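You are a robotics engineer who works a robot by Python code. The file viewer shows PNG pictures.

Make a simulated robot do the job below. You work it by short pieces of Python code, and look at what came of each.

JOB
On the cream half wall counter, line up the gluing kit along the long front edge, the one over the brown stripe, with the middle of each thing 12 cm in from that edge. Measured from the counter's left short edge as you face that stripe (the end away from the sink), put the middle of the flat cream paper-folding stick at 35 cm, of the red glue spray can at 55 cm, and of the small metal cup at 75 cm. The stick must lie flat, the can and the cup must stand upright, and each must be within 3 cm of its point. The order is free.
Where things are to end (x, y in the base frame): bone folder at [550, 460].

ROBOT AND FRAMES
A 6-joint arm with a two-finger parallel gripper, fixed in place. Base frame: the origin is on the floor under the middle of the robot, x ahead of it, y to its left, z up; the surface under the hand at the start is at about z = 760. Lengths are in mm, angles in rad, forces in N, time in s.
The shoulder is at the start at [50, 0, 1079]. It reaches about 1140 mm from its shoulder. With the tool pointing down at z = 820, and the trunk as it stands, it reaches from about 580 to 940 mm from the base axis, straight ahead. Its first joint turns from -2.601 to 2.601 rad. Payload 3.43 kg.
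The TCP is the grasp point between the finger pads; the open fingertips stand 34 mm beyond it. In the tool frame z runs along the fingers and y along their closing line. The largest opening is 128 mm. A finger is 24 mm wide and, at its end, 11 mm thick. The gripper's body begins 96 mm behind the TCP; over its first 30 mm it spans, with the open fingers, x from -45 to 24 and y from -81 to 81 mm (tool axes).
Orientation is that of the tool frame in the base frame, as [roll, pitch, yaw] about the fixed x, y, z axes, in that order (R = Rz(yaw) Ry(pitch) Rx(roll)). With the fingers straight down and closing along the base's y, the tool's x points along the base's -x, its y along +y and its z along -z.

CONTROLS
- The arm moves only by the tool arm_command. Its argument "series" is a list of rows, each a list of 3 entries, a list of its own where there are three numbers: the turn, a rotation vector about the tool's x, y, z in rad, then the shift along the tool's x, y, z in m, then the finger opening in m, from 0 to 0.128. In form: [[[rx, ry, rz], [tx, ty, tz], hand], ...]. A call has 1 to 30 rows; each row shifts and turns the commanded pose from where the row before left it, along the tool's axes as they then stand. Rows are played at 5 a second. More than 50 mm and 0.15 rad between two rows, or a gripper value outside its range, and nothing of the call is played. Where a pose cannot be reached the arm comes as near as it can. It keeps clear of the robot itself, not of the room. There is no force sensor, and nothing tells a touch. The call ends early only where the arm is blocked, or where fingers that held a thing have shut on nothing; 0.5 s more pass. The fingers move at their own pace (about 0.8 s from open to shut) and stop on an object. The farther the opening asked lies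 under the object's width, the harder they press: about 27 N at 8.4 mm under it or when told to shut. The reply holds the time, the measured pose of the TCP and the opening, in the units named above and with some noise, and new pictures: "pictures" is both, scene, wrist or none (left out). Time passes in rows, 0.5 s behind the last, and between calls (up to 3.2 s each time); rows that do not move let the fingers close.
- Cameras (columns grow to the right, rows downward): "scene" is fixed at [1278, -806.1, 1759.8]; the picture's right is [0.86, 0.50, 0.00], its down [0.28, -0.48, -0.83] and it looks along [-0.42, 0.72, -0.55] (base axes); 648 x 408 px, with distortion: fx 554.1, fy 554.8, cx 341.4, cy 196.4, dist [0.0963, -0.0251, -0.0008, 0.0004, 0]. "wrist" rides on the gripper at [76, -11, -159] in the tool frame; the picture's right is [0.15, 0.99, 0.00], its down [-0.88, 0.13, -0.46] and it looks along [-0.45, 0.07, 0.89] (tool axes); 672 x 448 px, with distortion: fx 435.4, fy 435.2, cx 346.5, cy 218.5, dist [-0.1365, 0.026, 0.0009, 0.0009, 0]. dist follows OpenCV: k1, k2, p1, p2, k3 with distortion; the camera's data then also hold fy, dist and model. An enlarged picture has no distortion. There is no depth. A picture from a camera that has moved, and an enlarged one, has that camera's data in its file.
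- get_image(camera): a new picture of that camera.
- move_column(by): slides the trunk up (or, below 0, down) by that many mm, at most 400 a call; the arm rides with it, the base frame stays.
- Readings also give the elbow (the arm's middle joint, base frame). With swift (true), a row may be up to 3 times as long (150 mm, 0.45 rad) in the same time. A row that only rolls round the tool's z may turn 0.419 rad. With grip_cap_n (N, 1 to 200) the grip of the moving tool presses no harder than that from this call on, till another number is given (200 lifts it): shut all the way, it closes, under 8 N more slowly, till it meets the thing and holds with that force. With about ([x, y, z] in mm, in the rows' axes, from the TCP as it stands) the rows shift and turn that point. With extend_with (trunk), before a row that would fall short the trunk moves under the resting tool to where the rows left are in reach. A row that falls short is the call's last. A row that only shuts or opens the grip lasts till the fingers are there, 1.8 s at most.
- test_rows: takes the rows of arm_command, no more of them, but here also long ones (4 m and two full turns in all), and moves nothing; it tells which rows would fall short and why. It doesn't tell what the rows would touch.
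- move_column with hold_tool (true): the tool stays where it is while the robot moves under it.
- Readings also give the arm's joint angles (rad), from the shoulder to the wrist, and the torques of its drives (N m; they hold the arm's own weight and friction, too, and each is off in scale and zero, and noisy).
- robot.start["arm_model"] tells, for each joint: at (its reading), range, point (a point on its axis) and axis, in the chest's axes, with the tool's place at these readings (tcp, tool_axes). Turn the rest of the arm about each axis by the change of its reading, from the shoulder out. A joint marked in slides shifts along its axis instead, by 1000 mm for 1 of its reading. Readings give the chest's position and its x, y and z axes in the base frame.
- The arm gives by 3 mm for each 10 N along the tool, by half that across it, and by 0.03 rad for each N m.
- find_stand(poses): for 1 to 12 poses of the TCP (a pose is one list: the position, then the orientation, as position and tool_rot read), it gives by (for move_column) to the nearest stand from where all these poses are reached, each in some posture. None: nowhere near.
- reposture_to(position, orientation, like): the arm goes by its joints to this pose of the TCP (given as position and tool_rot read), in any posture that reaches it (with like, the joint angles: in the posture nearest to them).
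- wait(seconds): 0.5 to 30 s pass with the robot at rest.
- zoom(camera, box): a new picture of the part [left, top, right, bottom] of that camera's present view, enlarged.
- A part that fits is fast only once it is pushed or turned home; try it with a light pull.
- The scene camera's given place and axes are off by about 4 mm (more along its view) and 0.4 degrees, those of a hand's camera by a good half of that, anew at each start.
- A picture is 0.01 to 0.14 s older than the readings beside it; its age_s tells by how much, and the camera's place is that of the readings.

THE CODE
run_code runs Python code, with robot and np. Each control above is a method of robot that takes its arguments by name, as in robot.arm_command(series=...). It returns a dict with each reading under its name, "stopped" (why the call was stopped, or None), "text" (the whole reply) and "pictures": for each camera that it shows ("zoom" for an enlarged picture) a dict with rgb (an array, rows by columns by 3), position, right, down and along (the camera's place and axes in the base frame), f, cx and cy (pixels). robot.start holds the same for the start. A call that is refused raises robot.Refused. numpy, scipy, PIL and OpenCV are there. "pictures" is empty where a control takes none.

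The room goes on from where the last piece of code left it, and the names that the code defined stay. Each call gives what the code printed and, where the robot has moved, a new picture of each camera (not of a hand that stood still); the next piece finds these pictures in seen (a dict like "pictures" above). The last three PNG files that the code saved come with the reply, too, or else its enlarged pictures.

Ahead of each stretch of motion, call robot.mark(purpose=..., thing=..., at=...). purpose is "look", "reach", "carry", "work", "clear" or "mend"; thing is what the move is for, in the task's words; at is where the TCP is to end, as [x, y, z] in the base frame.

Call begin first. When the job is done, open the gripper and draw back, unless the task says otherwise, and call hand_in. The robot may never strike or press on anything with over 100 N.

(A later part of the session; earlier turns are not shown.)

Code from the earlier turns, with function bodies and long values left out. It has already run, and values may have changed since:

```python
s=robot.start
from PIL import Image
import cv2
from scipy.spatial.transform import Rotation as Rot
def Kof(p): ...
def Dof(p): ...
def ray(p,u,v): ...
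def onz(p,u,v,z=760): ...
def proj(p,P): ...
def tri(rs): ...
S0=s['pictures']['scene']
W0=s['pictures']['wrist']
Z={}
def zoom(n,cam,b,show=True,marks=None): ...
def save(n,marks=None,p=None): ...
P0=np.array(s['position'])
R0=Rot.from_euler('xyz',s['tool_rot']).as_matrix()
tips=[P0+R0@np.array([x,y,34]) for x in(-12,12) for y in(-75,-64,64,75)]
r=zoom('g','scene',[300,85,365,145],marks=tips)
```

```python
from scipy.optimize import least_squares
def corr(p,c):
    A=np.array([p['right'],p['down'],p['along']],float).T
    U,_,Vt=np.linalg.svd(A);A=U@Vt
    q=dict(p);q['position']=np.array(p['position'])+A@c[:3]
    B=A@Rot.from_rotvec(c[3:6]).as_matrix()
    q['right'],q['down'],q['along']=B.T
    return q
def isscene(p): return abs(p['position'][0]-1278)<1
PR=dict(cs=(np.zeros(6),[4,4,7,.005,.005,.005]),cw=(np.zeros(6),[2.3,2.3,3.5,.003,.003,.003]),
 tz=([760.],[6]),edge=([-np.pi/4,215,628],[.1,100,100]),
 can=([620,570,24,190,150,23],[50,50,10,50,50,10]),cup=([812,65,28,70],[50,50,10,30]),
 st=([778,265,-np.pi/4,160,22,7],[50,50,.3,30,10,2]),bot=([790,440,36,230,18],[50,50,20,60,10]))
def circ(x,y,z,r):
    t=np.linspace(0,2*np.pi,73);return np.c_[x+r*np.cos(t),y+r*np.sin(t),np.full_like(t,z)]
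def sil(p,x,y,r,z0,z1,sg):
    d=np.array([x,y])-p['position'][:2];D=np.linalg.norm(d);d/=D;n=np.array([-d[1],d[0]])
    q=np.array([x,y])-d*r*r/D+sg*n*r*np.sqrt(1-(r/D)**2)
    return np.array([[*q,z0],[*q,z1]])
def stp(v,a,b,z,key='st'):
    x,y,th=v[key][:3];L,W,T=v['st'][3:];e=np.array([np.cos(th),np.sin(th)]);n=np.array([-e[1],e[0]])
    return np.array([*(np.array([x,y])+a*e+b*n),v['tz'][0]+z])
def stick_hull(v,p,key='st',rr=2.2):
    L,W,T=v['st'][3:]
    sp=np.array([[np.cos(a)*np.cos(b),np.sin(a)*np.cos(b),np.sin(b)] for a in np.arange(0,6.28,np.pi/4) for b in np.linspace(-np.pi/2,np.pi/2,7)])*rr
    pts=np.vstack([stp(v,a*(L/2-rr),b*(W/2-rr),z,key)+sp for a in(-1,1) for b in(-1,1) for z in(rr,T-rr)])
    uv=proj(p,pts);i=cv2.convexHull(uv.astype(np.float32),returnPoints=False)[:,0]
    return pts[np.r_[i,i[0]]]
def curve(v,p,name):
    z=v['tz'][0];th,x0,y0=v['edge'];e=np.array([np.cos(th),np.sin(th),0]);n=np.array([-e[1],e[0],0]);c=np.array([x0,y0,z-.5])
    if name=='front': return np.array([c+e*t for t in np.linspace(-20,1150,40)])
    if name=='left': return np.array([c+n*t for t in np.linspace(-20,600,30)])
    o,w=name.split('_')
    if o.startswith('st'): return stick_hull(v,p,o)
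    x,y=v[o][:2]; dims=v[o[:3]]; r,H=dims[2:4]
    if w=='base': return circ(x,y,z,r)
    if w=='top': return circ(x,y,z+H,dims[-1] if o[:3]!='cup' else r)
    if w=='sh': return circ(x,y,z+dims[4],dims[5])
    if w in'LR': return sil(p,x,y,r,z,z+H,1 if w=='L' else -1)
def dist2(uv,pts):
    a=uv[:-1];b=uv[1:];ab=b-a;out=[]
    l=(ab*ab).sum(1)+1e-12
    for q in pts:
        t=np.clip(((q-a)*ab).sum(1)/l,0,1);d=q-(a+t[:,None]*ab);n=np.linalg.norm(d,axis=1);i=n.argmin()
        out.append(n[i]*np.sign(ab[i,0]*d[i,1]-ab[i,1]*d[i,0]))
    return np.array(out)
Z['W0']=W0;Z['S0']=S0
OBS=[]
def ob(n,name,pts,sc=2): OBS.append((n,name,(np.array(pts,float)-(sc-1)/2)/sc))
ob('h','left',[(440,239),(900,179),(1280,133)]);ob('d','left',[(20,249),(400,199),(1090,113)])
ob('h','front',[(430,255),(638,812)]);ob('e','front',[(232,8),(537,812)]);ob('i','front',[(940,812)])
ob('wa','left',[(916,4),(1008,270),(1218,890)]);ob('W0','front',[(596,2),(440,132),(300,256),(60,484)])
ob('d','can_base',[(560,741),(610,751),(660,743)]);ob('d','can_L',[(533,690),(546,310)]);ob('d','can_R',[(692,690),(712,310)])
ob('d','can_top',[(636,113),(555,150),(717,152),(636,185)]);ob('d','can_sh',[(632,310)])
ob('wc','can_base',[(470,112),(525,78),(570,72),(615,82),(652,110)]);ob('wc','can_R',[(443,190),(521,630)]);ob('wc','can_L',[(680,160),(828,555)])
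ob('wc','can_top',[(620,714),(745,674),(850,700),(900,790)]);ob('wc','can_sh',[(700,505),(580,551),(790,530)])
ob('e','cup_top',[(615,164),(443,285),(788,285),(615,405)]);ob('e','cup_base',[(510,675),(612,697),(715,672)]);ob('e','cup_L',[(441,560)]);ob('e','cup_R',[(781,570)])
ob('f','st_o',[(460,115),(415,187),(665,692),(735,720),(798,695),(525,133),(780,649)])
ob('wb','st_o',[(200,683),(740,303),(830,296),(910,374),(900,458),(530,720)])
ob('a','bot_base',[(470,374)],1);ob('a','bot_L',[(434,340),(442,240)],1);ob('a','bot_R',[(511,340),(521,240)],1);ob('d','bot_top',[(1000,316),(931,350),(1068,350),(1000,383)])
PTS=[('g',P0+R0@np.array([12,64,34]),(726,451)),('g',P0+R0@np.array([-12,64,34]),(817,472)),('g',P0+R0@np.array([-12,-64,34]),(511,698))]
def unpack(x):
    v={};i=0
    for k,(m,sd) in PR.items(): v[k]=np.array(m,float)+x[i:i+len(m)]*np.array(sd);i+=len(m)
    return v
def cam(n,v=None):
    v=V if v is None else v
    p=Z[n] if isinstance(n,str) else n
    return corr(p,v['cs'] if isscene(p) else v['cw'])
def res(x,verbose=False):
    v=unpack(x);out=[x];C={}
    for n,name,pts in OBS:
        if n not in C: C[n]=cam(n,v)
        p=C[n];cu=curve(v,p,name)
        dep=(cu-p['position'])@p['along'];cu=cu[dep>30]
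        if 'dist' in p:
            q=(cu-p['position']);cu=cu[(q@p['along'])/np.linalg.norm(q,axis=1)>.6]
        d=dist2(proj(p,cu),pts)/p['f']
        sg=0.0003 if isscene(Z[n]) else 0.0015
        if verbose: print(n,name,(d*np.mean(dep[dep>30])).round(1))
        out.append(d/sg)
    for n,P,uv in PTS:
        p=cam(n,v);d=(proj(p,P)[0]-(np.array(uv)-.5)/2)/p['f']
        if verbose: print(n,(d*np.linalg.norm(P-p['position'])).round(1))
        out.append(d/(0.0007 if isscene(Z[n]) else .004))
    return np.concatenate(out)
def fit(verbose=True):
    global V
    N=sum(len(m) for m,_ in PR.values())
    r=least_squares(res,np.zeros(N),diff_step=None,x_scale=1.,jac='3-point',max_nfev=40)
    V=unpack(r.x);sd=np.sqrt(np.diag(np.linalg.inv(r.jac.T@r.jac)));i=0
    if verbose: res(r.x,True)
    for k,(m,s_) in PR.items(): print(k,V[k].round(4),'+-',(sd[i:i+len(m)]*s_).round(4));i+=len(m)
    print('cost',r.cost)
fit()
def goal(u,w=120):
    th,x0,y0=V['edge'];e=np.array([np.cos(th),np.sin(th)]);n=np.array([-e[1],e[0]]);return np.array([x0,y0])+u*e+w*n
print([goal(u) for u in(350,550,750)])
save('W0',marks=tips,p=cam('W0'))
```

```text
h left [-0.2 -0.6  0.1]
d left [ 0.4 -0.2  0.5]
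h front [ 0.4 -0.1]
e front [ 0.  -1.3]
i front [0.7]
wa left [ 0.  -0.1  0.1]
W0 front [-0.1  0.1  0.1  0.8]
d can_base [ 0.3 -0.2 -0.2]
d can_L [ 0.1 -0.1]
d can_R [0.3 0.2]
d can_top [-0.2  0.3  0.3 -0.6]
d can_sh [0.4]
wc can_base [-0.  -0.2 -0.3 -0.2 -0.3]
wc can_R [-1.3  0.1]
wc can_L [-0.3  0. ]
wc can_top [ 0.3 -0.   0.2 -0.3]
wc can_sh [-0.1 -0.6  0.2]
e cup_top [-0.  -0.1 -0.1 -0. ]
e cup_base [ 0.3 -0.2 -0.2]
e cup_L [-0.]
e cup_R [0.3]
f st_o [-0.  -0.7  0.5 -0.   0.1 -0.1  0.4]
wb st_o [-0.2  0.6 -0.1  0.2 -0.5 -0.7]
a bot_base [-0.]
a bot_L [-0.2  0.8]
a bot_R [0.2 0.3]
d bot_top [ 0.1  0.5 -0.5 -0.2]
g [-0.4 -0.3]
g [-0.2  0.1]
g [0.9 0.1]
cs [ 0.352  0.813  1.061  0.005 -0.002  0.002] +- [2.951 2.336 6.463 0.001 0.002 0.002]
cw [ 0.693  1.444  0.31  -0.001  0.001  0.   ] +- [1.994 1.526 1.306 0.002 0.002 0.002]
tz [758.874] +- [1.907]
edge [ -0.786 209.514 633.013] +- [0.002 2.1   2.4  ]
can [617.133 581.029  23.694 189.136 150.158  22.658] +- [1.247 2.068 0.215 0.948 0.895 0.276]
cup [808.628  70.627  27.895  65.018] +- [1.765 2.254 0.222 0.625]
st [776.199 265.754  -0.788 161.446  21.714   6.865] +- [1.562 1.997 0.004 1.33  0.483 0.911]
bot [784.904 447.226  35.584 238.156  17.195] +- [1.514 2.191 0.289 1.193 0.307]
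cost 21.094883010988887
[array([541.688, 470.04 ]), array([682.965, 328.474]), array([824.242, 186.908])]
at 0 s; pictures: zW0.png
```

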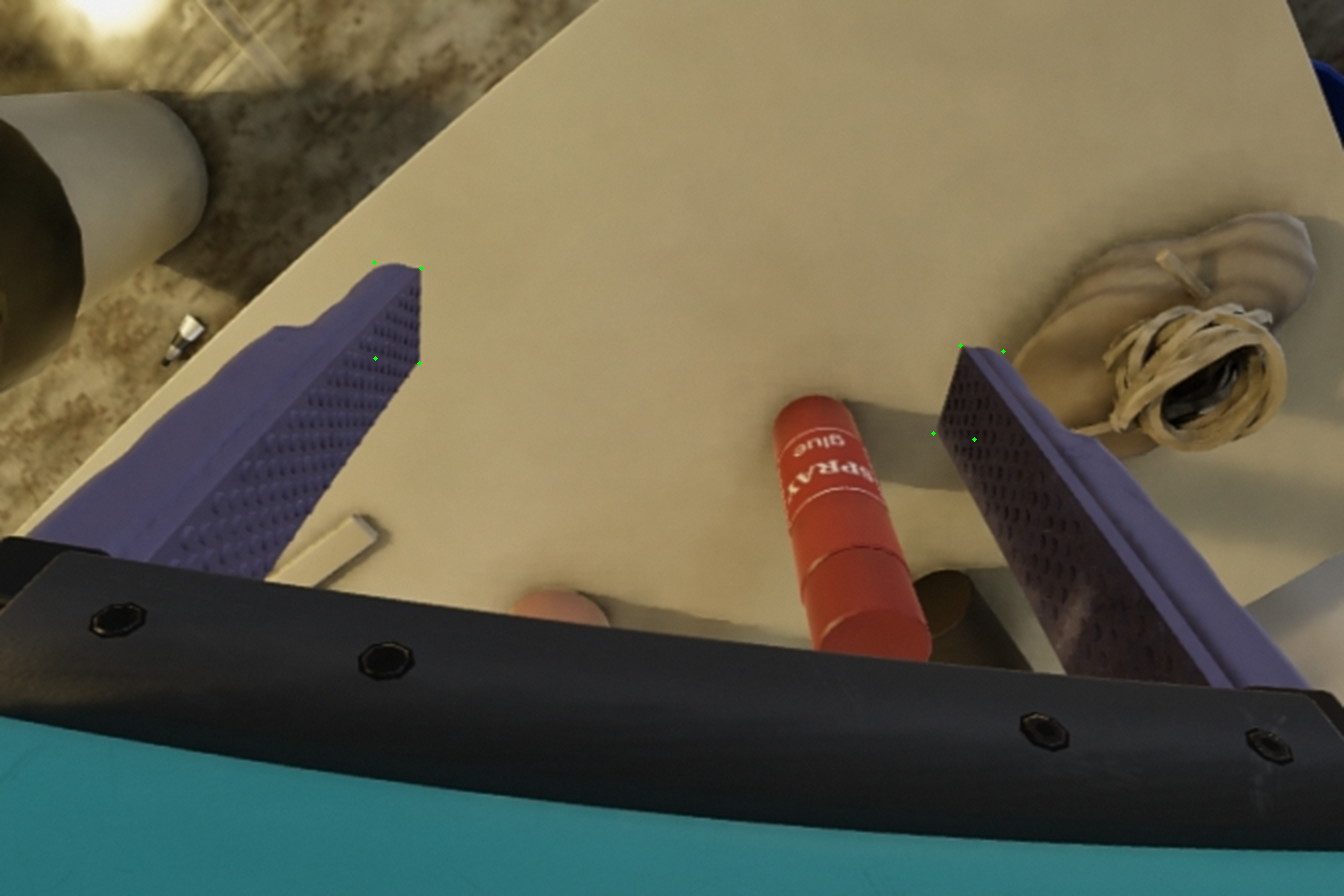

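```python
th0,cx0,cy0=V['edge'];E=np.array([np.cos(th0),np.sin(th0),0]);Nn=np.array([-E[1],E[0],0]);C0=np.array([cx0,cy0,0])
def uvz(P): d=np.array(P)-C0;return np.array([d@E,d@Nn,d[2]])
def xyz(u,v,z): return C0+u*E+v*Nn+np.array([0,0,z])
for k,uv in dict(white=(447,376),pot=(494,328),pouch=(381,168),mallet=(435,187)).items(): print(k,uvz(onz(cam('S0'),*uv,759)))
PTS+= [('W0',P0+R0@np.array(q),uv) for q,uv in [((12,-64,34),(420,268)),((-12,-64,34),(420,361)),((12,64,34),(962,346)),((-12,64,34),(937,431))]]
box=[P0+R0@np.array([x,y,z]) for x in(-45,24) for y in(-81,81) for z in(-96,-126,-160)]+[P0+R0@np.array([76,-11,-159])]
zoom('j','scene',[290,15,370,140],show=False);save('j',marks=box,p=cam('j'))
def Rdown(a): return Rot.from_euler('z',a).as_matrix()@np.diag([-1.,1,-1])
cmdP=P0.copy();cmdR=Rdown(0.0003);cmdG=128.
from scipy.ndimage import gaussian_filter1d
def plan(wps,R1=None,g1=None,vmax=42,acc=14,blend=18,rwin=(0,1),gwin=(0,1),dec=None):
    pts=np.array([cmdP]+[np.array(w,float) for w in wps]);sl=np.r_[0,np.cumsum(np.linalg.norm(np.diff(pts,axis=0),axis=1))]
    ss=np.linspace(0,sl[-1],max(int(sl[-1]),2)+1);D=np.c_[[np.interp(ss,sl,pts[:,i]) for i in range(3)]].T
    if len(pts)>2:
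        m=min(int(4*blend)+2,len(D)-1);X=np.vstack([2*D[0]-D[m:0:-1],D,2*D[-1]-D[-2:-m-2:-1]])
        D=gaussian_filter1d(X,blend,axis=0)[m:-m];D[0]=pts[0];D[-1]=pts[-1]
    ss=np.r_[0,np.cumsum(np.linalg.norm(np.diff(D,axis=0),axis=1))];L=ss[-1];sm=(ss[1:]+ss[:-1])/2
    v=np.minimum(vmax,np.minimum(np.sqrt(2*acc*sm),np.sqrt(2*(dec or acc)*(L-sm))));t=np.r_[0,np.cumsum(np.diff(ss)/v)]
    n=int(np.ceil(t[-1]));sk=np.interp(np.linspace(0,t[-1],n+1),t,ss)[1:]
    R1=cmdR if R1 is None else R1;g1=cmdG if g1 is None else g1
    rv=Rot.from_matrix(cmdR.T@R1).as_rotvec();rows=[];P=cmdP;R=cmdR;path=[]
    for q in sk:
        Pn=np.array([np.interp(q,ss,D[:,i]) for i in range(3)]);fr=np.clip((q/L-rwin[0])/(rwin[1]-rwin[0]),0,1);fg=np.clip((q/L-gwin[0])/(gwin[1]-gwin[0]),0,1)
        Rn=cmdR@Rot.from_rotvec(rv*fr).as_matrix()
        rows.append([Rot.from_matrix(R.T@Rn).as_rotvec().tolist(),(R.T@(Pn-P)/1000).tolist(),float((cmdG+(g1-cmdG)*fg)/1000)]);P,R=Pn,Rn;path.append(Pn)
    return dict(rows=rows,P=P,R=R,g=g1,path=np.array(path))
def go(pl,**kw):
    global cmdP,cmdR,cmdG,last
    last=robot.arm_command(series=pl['rows'],**kw);cmdP,cmdR,cmdG=pl['P'],pl['R'],pl['g']
    print(last['text']);print('stopped',last['stopped'],'cmd',cmdP,'err',np.array(last['position'])-cmdP)
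    return last
def addgrip(pl,g):
    pl['rows'].append([[0,0,0],[0,0,0],g/1000]);pl['g']=g;return pl
stx,sty,sth=V['st'][:3]
pre=np.array([stx,sty,845.])
pl=plan([xyz(650,130,915),pre],R1=Rdown(sth),g1=50,rwin=(0,.8),gwin=(0.05,.8),blend=25)
print(np.array([uvz(p) for p in pl['path']]))
print(robot.test_rows(series=pl['rows'])['text'])
```

```text
white [1049.257  164.128  759.   ]
pot [947.891 329.432 759.   ]
pouch [159.388 303.529 759.   ]
mallet [325.949 439.398 759.   ]
[[ 301.195   90.853 1042.955]
 [ 320.543   93.024 1035.857]
 [ 351.831   96.536 1024.379]
 [ 389.313  100.742 1010.63 ]
 [ 426.798  104.949  996.879]
 [ 464.282  109.156  983.128]
 [ 501.767  113.363  969.377]
 [ 539.252  117.57   955.627]
 [ 576.735  121.778  941.872]
 [ 613.995  126.062  927.559]
 [ 645.359  131.476  904.154]
 [ 655.76   136.994  872.988]
 [ 659.075  140.382  852.819]
 [ 660.254  141.689  845.   ]]
every row is in reach
at 0 s; pictures: scene, wrist, zj.png
```

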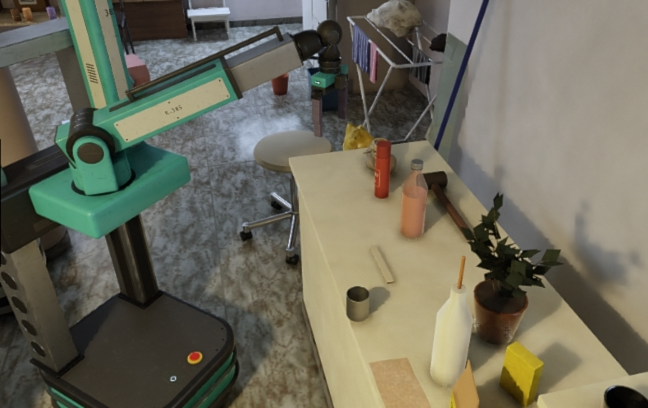

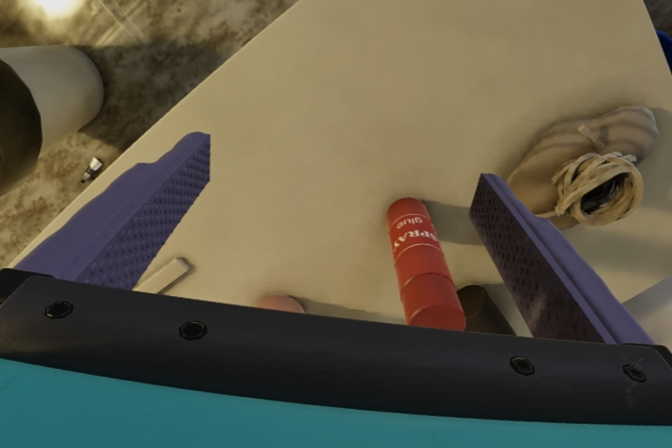

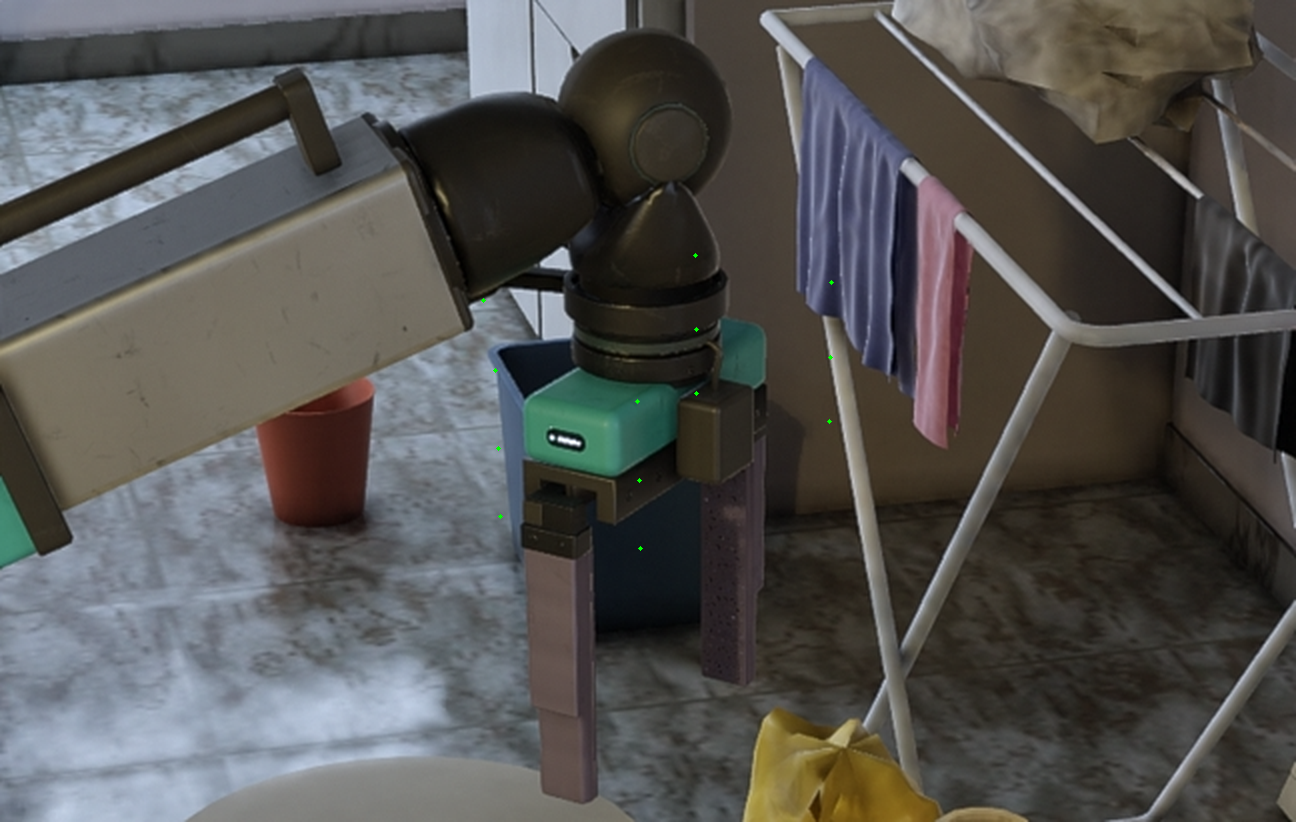

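```python
robot.mark(purpose='reach',thing='flat cream paper-folding stick',at=[float(stx),float(sty),794.5])
r=go(pl,pictures='both')
Z['W1']=r['pictures']['wrist'];P1=np.array(r['position']);R1m=Rot.from_euler('xyz',r['tool_rot']).as_matrix()
save('W1',marks=stick_hull(V,cam('W1')),p=cam('W1'))
zoom('k','scene',[355,215,415,290],show=False)
save('k',marks=[P1+R1m@np.array([x,y,34]) for x in(-12,12) for y in(-r['grip_width']/2,r['grip_width']/2)],p=cam('k'))
```

```text
t: 3.3
position: [775.5, 265.6, 844.0]
tool_rot: [-3.141, -0.002, 2.357]
grip_width: 50.2
joint angles: [-0.349, 1.587, 0.0, 0.253, 0.002, -1.588, 1.134]
joint torques: [1.13, 23.23, -3.64, 0.02, 0.16, 0.11, 0.15]
elbow: [682.6, 230.2, 1090.4]
joints allow a turn about the tool's z of: [1.745, -4.014]
trunk travel left (down, up): [-554.0, 156.0]
chest position: [-0.3, 0.7, 1079.0]
chest axes: [[1.0, 0.0004, 0.0001], [-0.0004, 1.0, -0.0001], [-0.0001, 0.0001, 1.0]]
stopped None cmd [776.199 265.754 845.   ] err [-0.699 -0.154 -1.   ]
at 3 s; pictures: scene, wrist, zW1.png, zk.png
```

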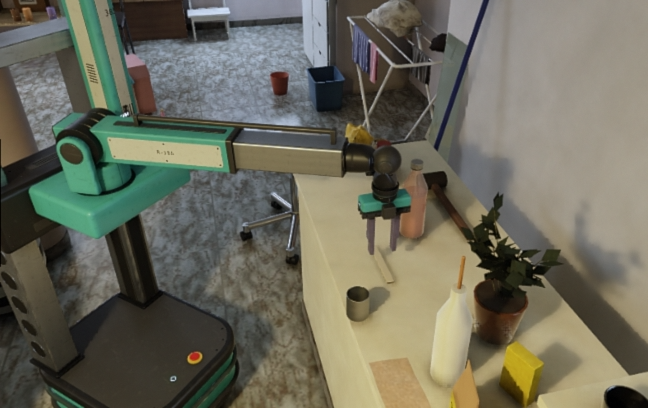

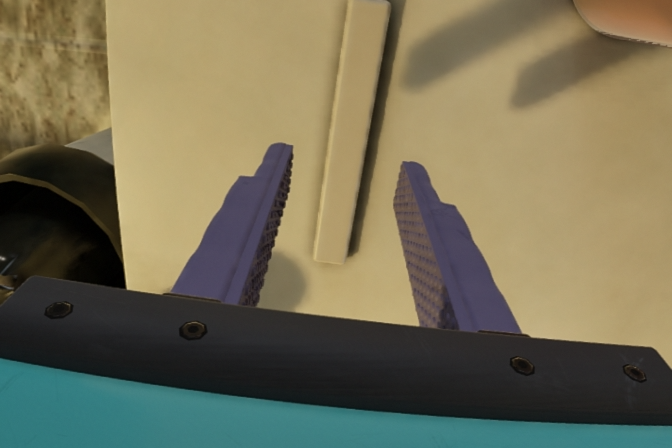

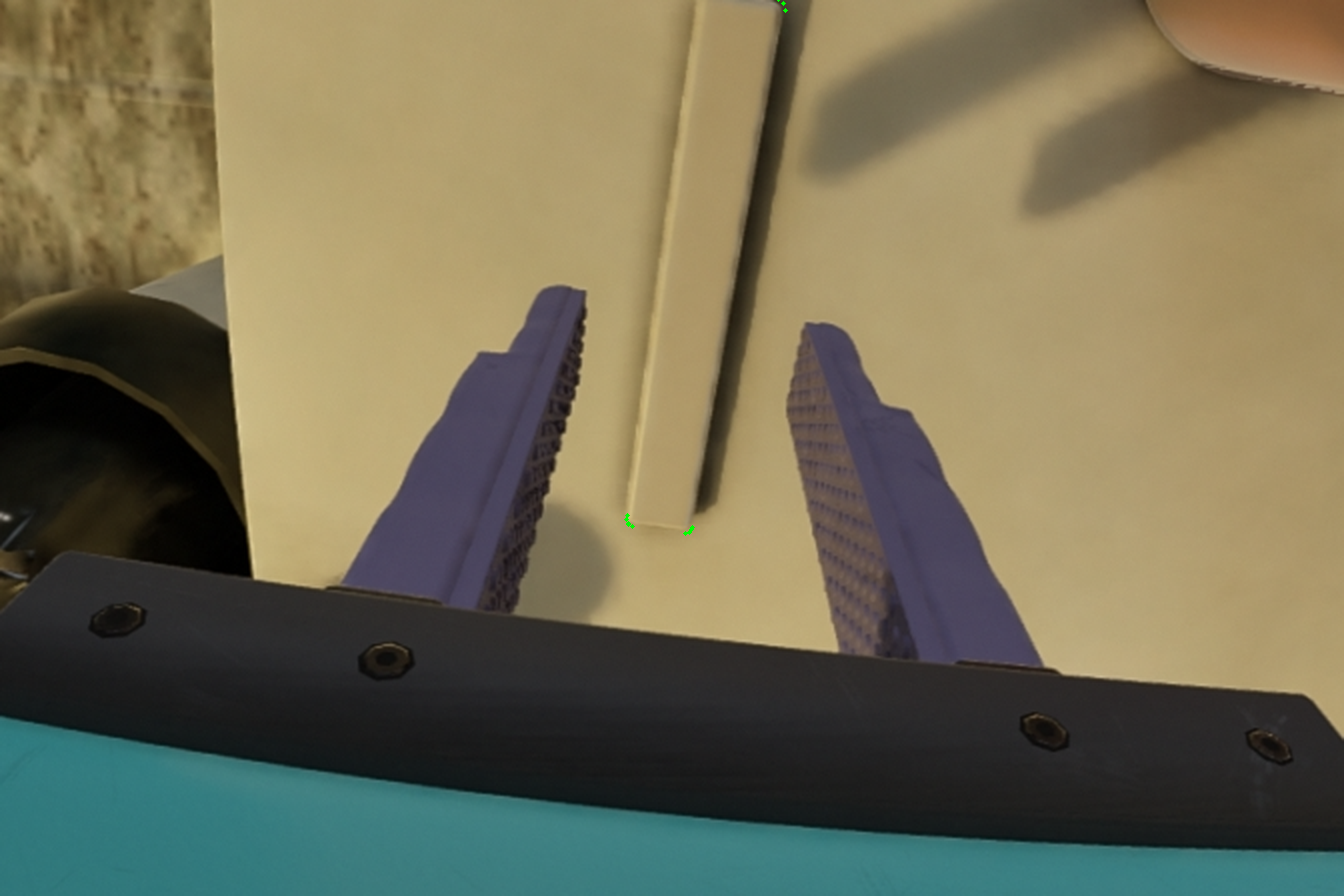

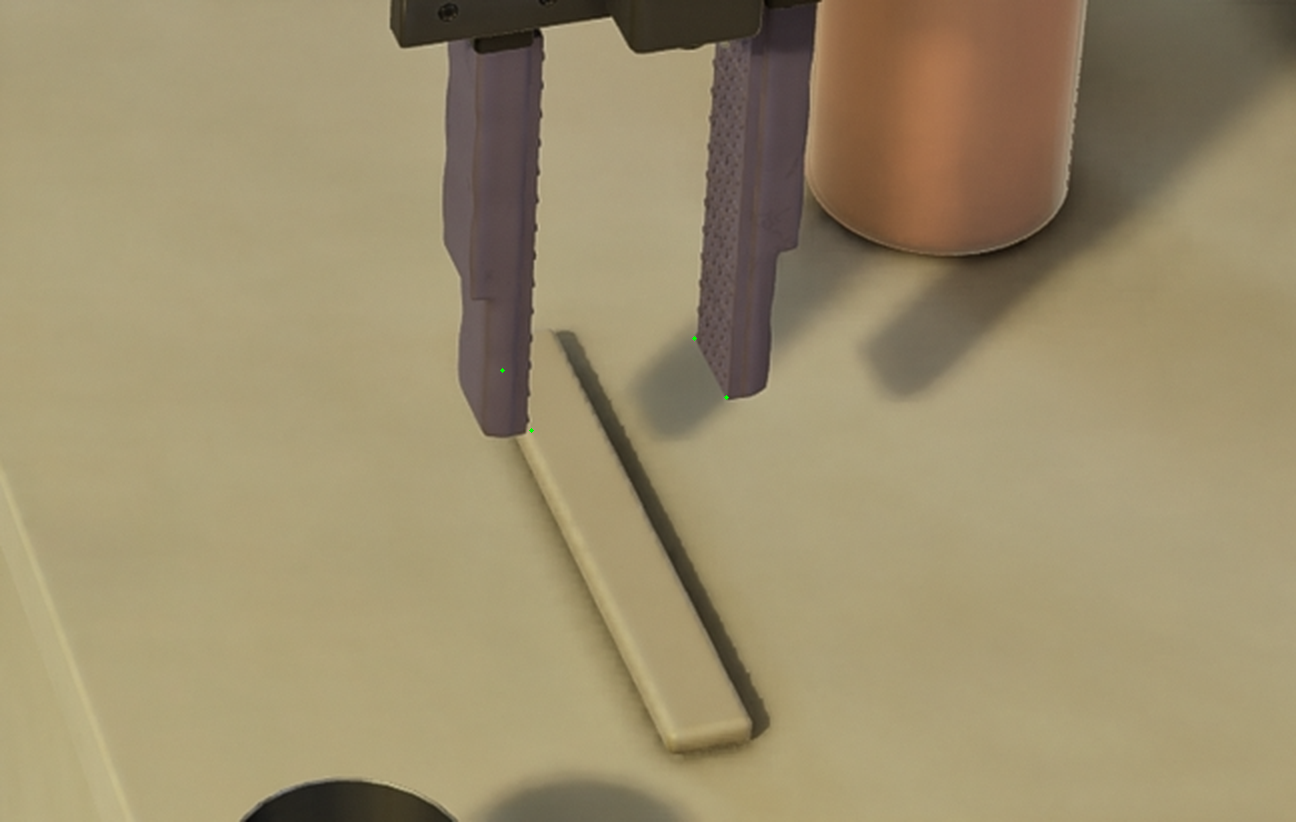

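```python
zoom('l','wrist',[315,0,425,70]);zoom('m','wrist',[280,210,390,285])
for n in 'lm': print(Z[n]['position'],Z[n]['along'])
print(Z['W1']['position'],Z['W1']['along'])
```

```text
[ 712.9  310.7 1002.9] [ 0.365 -0.271 -0.891]
[ 712.9  310.7 1002.9] [ 0.365 -0.271 -0.891]
[ 712.9  310.7 1002.9] [ 0.365 -0.271 -0.891]
at 3 s; pictures: zl.png, zm.png
```

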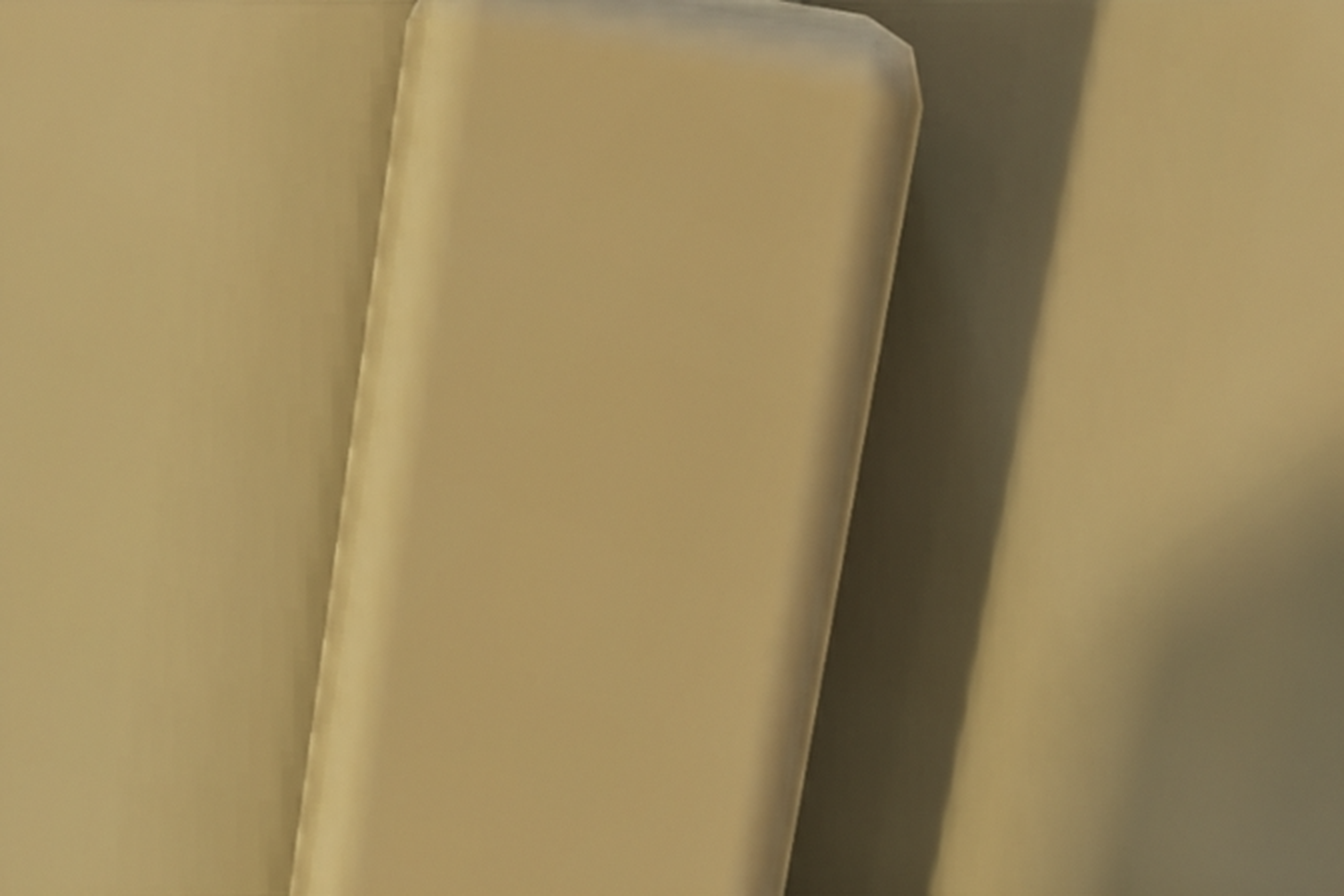

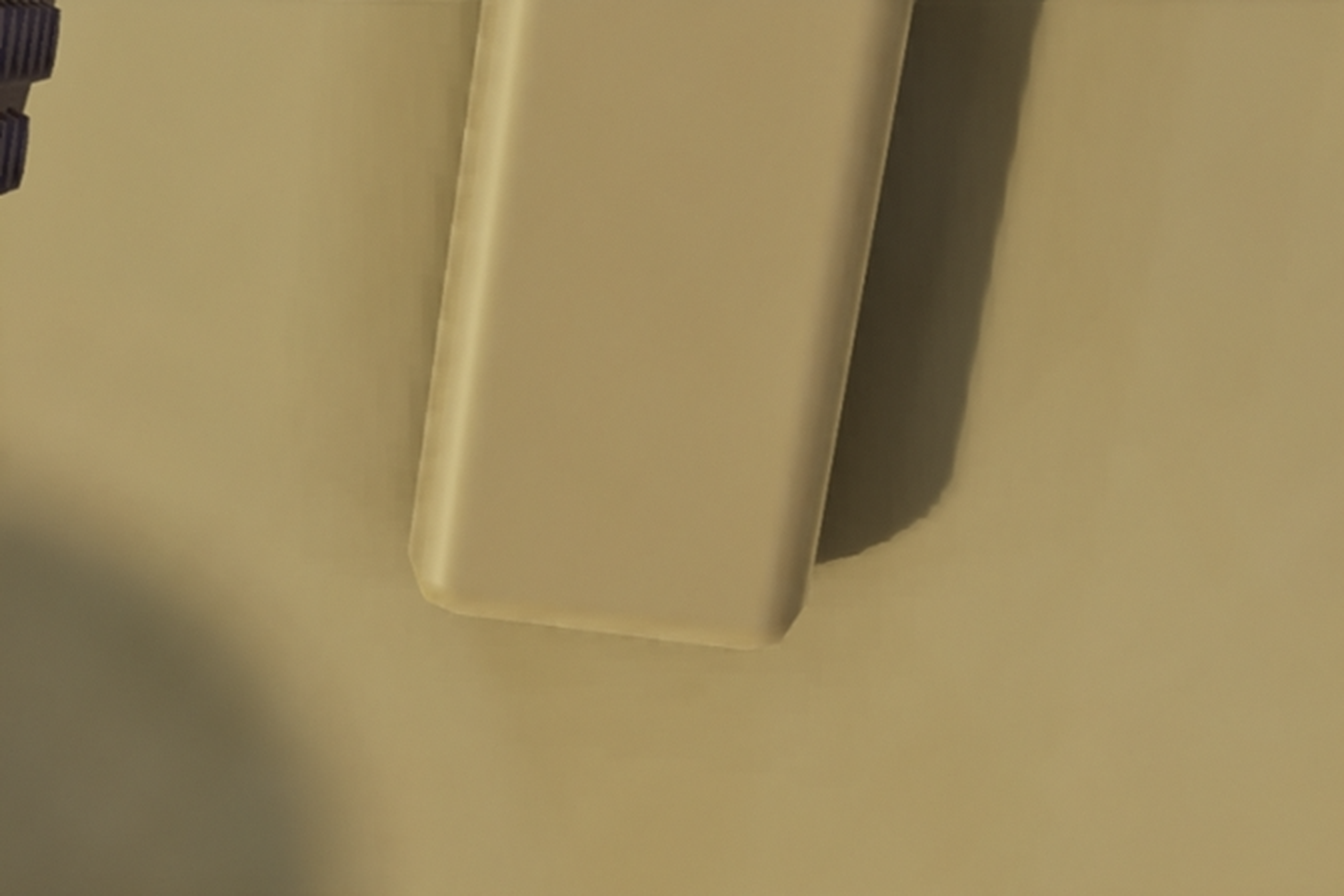

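```python
ob('l','st_o',[(398,100),(295,860),(820,6),(915,150),(789,860)])
ob('m','st_o',[(477,20),(413,520),(500,619),(720,646),(818,540),(908,20)])
ob('W1','front',[(212,10),(221,240),(252,570)])
PTS+=[('k',P1+R1m@np.array(q),uv) for q,uv in [((12,25.5,34),(697,340)),((-12,25.5,34),(729,400)),((-12,-25.5,34),(526,433))]]
PTS+=[('W1',P1+R1m@np.array(q),uv) for q,uv in [((12,25.5,34),(805,322)),((12,-25.5,34),(586,290)),((-12,25.5,34),(787,412))]]
fit()
print([goal(u) for u in(350,550,750)])
```

```text
h left [-0.2 -0.6  0.1]
d left [ 0.4 -0.1  0.6]
h front [ 0.3 -0.1]
e front [ 0.  -1.3]
i front [0.7]
wa left [-0.  -0.2  0.1]
W0 front [0.2 0.4 0.3 0.9]
d can_base [ 0.2 -0.3 -0.4]
d can_L [ 0.1 -0.1]
d can_R [0.2 0.2]
d can_top [-0.3  0.4  0.3 -0.6]
d can_sh [0.4]
wc can_base [ 0.  -0.2 -0.3 -0.3 -0.4]
wc can_R [-1.2  0.2]
wc can_L [-0.2 -0. ]
wc can_top [ 0.2 -0.1  0.2 -0.2]
wc can_sh [-0.2 -0.7  0.2]
e cup_top [-0.  -0.1 -0.1 -0. ]
e cup_base [ 0.3 -0.2 -0.2]
e cup_L [-0.]
e cup_R [0.3]
f st_o [-0.4 -0.4  0.6 -0.3 -0.1 -0.1  0.6]
wb st_o [ 0.1  0.9 -0.3  0.  -0.6 -0.8]
a bot_base [-0.]
a bot_L [-0.3  0.8]
a bot_R [0.2 0.3]
d bot_top [ 0.1  0.5 -0.5 -0.2]
l st_o [-0.1 -0.1  0.1  0.   0. ]
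m st_o [-0.2 -0.   0.1  0.1 -0.1  0. ]
W1 front [-0.4  0.1  0.1]
g [-0.3 -0.3]
g [-0.1  0.1]
g [1.  0.3]
W0 [-0.1  0.1]
W0 [-0.5  0.7]
W0 [-1.  -0.2]
W0 [-1.4  0.7]
k [-0.1 -0.3]
k [-0.2 -0.5]
k [ 1.1 -0.3]
W1 [ 0.6 -0.7]
W1 [ 1.2 -0.3]
W1 [ 0.2 -0.4]
cs [ 0.199 -0.207  1.866  0.004 -0.002  0.002] +- [1.862 1.979 2.757 0.001 0.001 0.001]
cw [ 1.146  1.474  0.051 -0.001  0.001 -0.001] +- [0.438 0.476 0.694 0.002 0.001 0.002]
tz [758.481] +- [0.67]
edge [ -0.786 209.143 633.433] +- [0.001 0.904 0.984]
can [616.838 581.367  23.653 189.411 150.408  22.614] +- [0.484 0.477 0.191 0.577 0.66  0.254]
cup [807.978  71.437  27.9    65.06 ] +- [0.61  0.805 0.196 0.575]
st [775.814 266.086  -0.787 159.872  21.842   7.388] +- [0.34  0.344 0.002 0.754 0.25  0.723]
bot [784.381 447.925  35.588 238.239  17.191] +- [0.601 0.989 0.257 0.792 0.3  ]
cost 29.2040506902473
[array([541.329, 470.485]), array([682.617, 328.93 ]), array([823.905, 187.375])]
at 3 s; pictures: none, as the robot has not moved
```

```python
pl=addgrip(plan([[776.2,266.1,794.5]],acc=12,dec=6),0)
r=go(pl,pictures='both',grip_cap_n=20)
zoom('n','scene',[355,230,415,295]);
```

```text
t: 6.2
position: [777.1, 264.6, 793.7]
tool_rot: [-3.141, -0.002, 2.357]
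grip_width: 21.0
joint angles: [-0.349, 1.522, 0.0, 0.255, 0.002, -1.524, 1.134]
joint torques: [0.98, 24.13, -3.72, -2.65, 0.21, -0.06, 0.22]
elbow: [683.4, 231.0, 1043.9]
joints allow a turn about the tool's z of: [1.745, -4.014]
trunk travel left (down, up): [-554.0, 156.0]
chest position: [-0.2, 0.6, 1079.0]
chest axes: [[1.0, 0.0003, 0.0], [-0.0003, 1.0, 0.0], [0.0, 0.0, 1.0]]
stopped None cmd [776.2 266.1 794.5] err [ 0.9 -1.5 -0.8]
at 6 s; pictures: scene, wrist, zn.png
```

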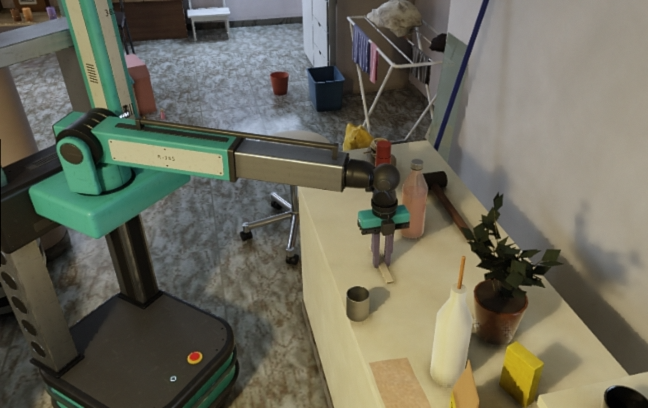

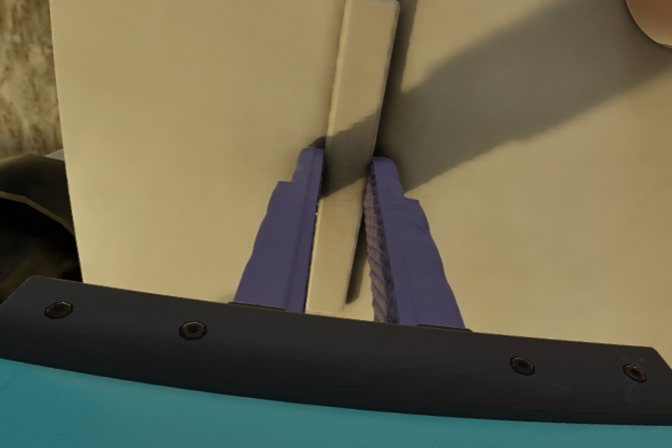

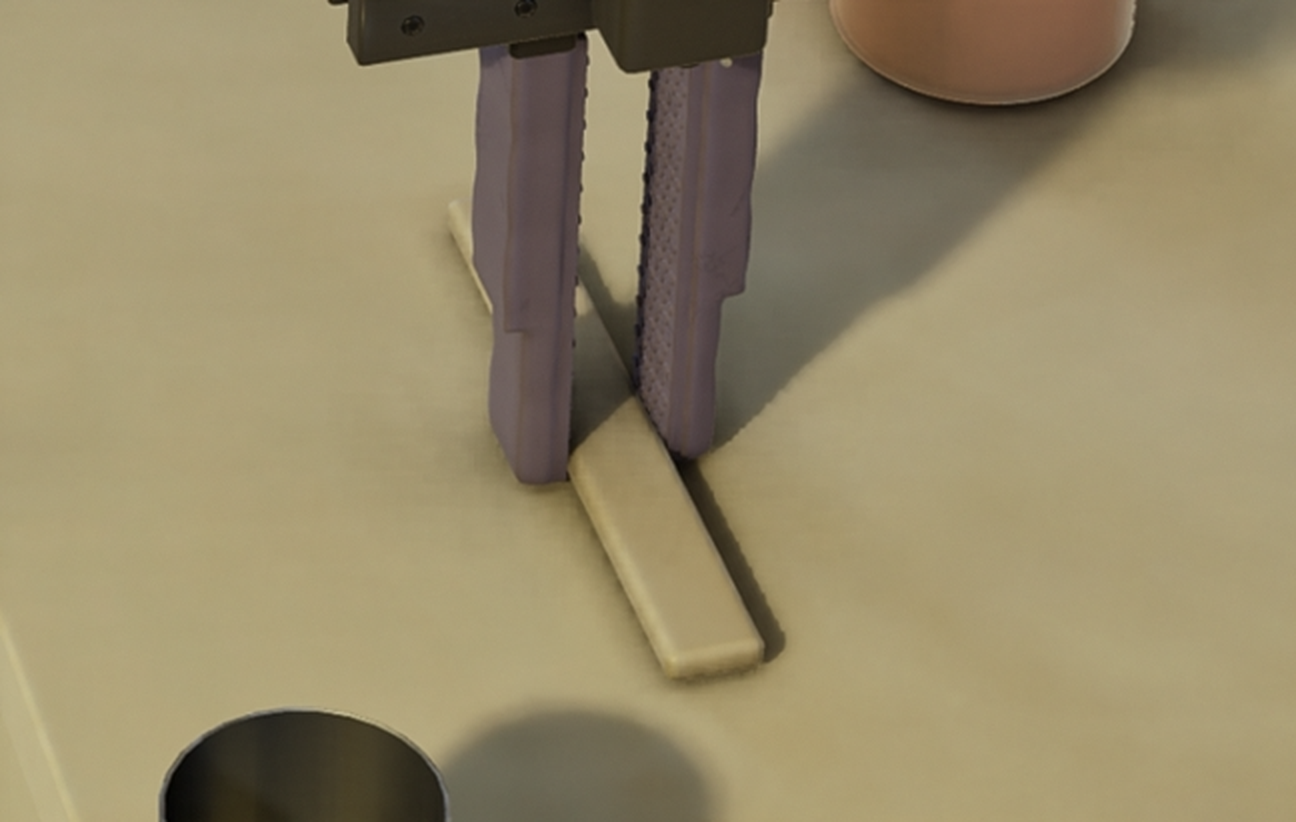

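```python
G1=np.array([545.5,465.3,794.6]);g=uvz(G1);c=uvz(cmdP);print(g,c)
pl=plan([xyz(c[0]-3,c[1]-4,840),xyz(600,120,845),xyz(g[0],g[1],842),G1],acc=10,dec=5,blend=15)
print(np.array([uvz(p) for p in pl['path']]))
t=robot.test_rows(series=pl['rows'])['text'];print(t)
assert 'every row' in t
robot.mark(purpose='carry',thing='flat cream paper-folding stick',at=G1.tolist())
r=go(pl,pictures='both')
u,v=proj(cam('S0'),[G1[0],G1[1],775])[0]
zoom('o','scene',[int(u-35),int(v-35),int(u+35),int(v+35)]);
```

```text
[356.048 119.35  794.6  ] [660.01  141.934 794.5  ]
[[659.617 141.426 800.232]
 [658.417 140.085 814.596]
 [650.618 136.258 835.604]
 [621.328 126.849 843.056]
 [583.126 120.248 844.699]
 [543.715 119.85  844.308]
 [504.302 119.745 843.823]
 [466.117 119.644 843.354]
 [432.194 119.553 842.936]
 [402.675 119.475 842.57 ]
 [377.579 119.408 841.712]
 [359.739 119.36  833.015]
 [356.37  119.351 817.195]
 [356.083 119.351 805.296]
 [356.053 119.35  797.795]
 [356.048 119.35  794.6  ]]
every row is in reach
t: 9.6
position: [546.1, 465.0, 794.1]
tool_rot: [-3.141, -0.002, 2.357]
grip_width: 21.0
joint angles: [-0.752, 1.515, 0.0, 0.161, 0.002, -1.517, 1.538]
joint torques: [1.26, 21.36, -3.36, -2.62, 0.18, 0.04, 0.19]
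elbow: [474.5, 395.0, 1043.2]
joints allow a turn about the tool's z of: [1.396, -4.538]
trunk travel left (down, up): [-554.0, 156.0]
chest position: [-0.3, 0.6, 1079.0]
chest axes: [[1.0, 0.0002, 0.0001], [-0.0002, 1.0, 0.0], [-0.0001, 0.0, 1.0]]
stopped None cmd [545.5 465.3 794.6] err [ 0.6 -0.3 -0.5]
at 10 s; pictures: scene, wrist, zo.png
```

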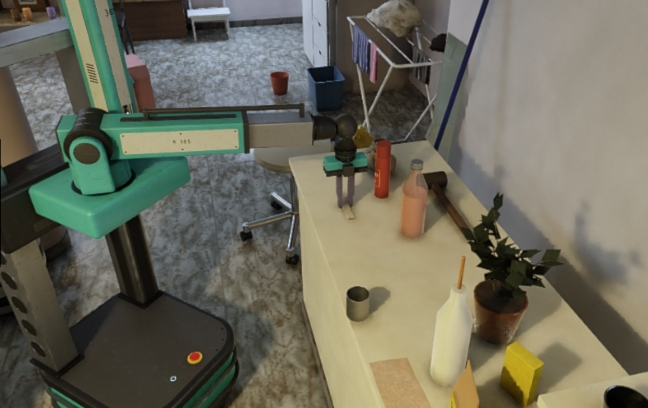

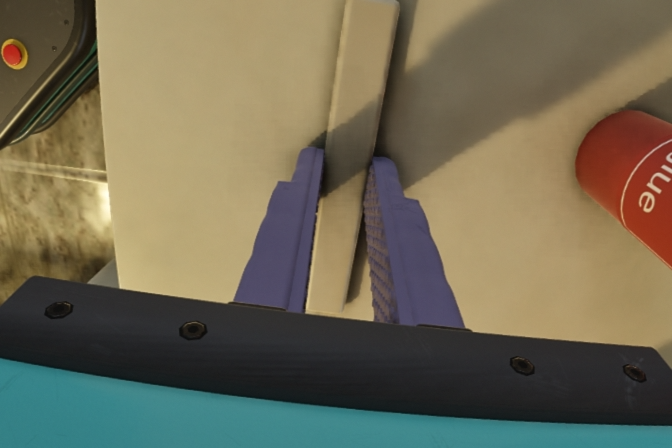

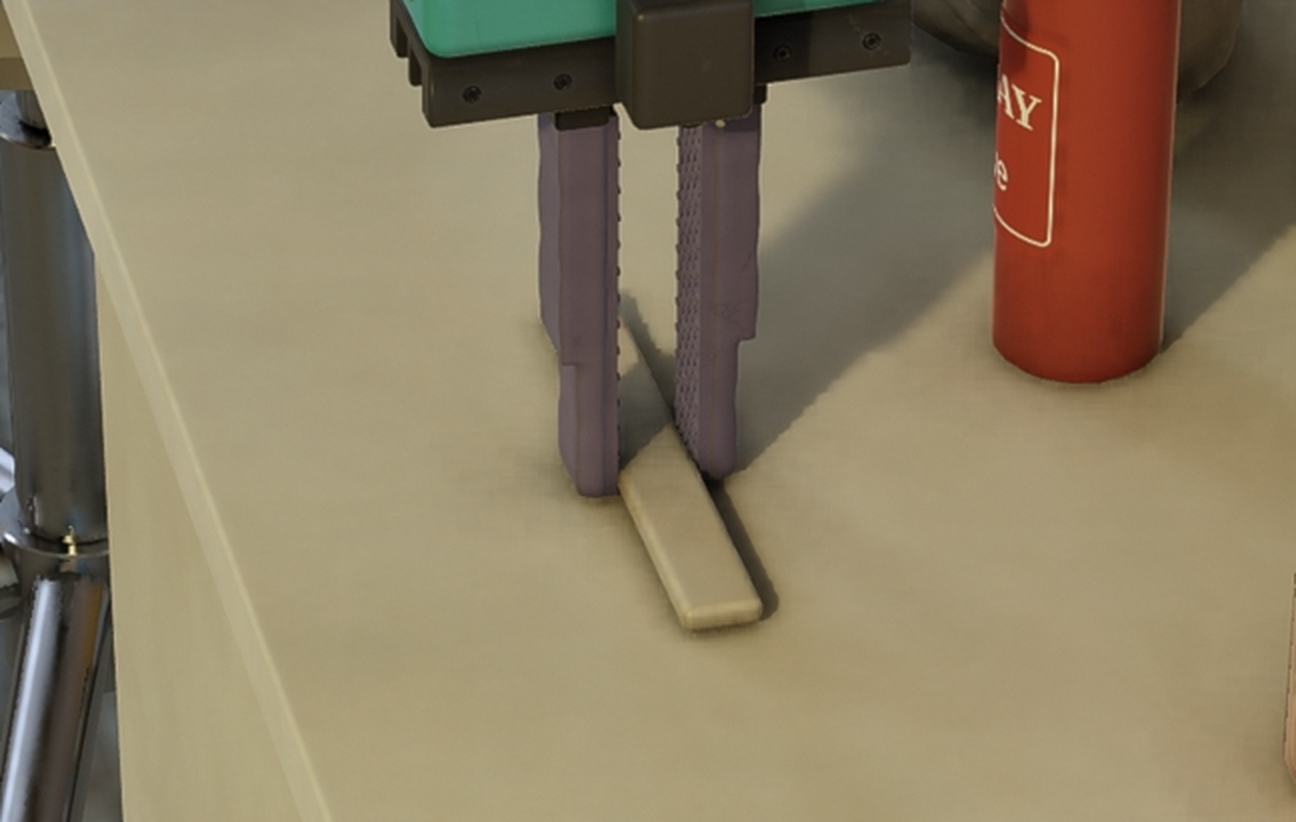

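```python
Z['W2']=r['pictures']['wrist']
save('W2',marks=np.vstack([curve(V,cam('W2'),'can_base'),curve(V,cam('W2'),'front')[8:20]]),p=cam('W2'))
cn=uvz([*V['can'][:2],0]);print(cn)
sv=(cmdP.copy(),cmdR.copy(),cmdG)
cmdG=44.
plA=plan([xyz(g[0],g[1],840),xyz(350,135,985)],g1=86,gwin=(.2,1));plA['rows'].insert(0,[[0,0,0],[0,0,0],.044])
cmdP,cmdG=plA['P'],plA['g']
GC=np.array([*V['can'][:2],876.])
plB=plan([xyz(345,160,1012),xyz(cn[0],cn[1],1012),GC],vmax=32,acc=12,dec=7,blend=13)
cmdP,cmdR,cmdG=sv
print(np.array([uvz(p) for p in plA['path']]));print(np.array([uvz(p) for p in plB['path']]))
print(robot.test_rows(series=plA['rows']+plB['rows'])['text'])
```

```text
[324.284 251.834   0.   ]
[[356.043 119.362 802.034]
 [355.991 119.498 821.107]
 [355.438 120.928 851.878]
 [353.962 124.747 889.984]
 [352.375 128.854 928.056]
 [351.098 132.158 958.668]
 [350.308 134.203 977.615]
 [350.    135.    985.   ]]
[[ 349.07   139.646  989.973]
 [ 346.568  152.01  1002.122]
 [ 341.166  176.954 1011.589]
 [ 334.512  206.491 1012.   ]
 [ 327.854  236.009 1011.253]
 [ 324.337  251.598  989.74 ]
 [ 324.284  251.834  959.458]
 [ 324.284  251.834  930.537]
 [ 324.284  251.834  907.522]
 [ 324.284  251.834  890.776]
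 [ 324.284  251.834  880.305]
 [ 324.284  251.834  876.   ]]
every row is in reach
at 10 s; pictures: scene, wrist, zW2.png
```

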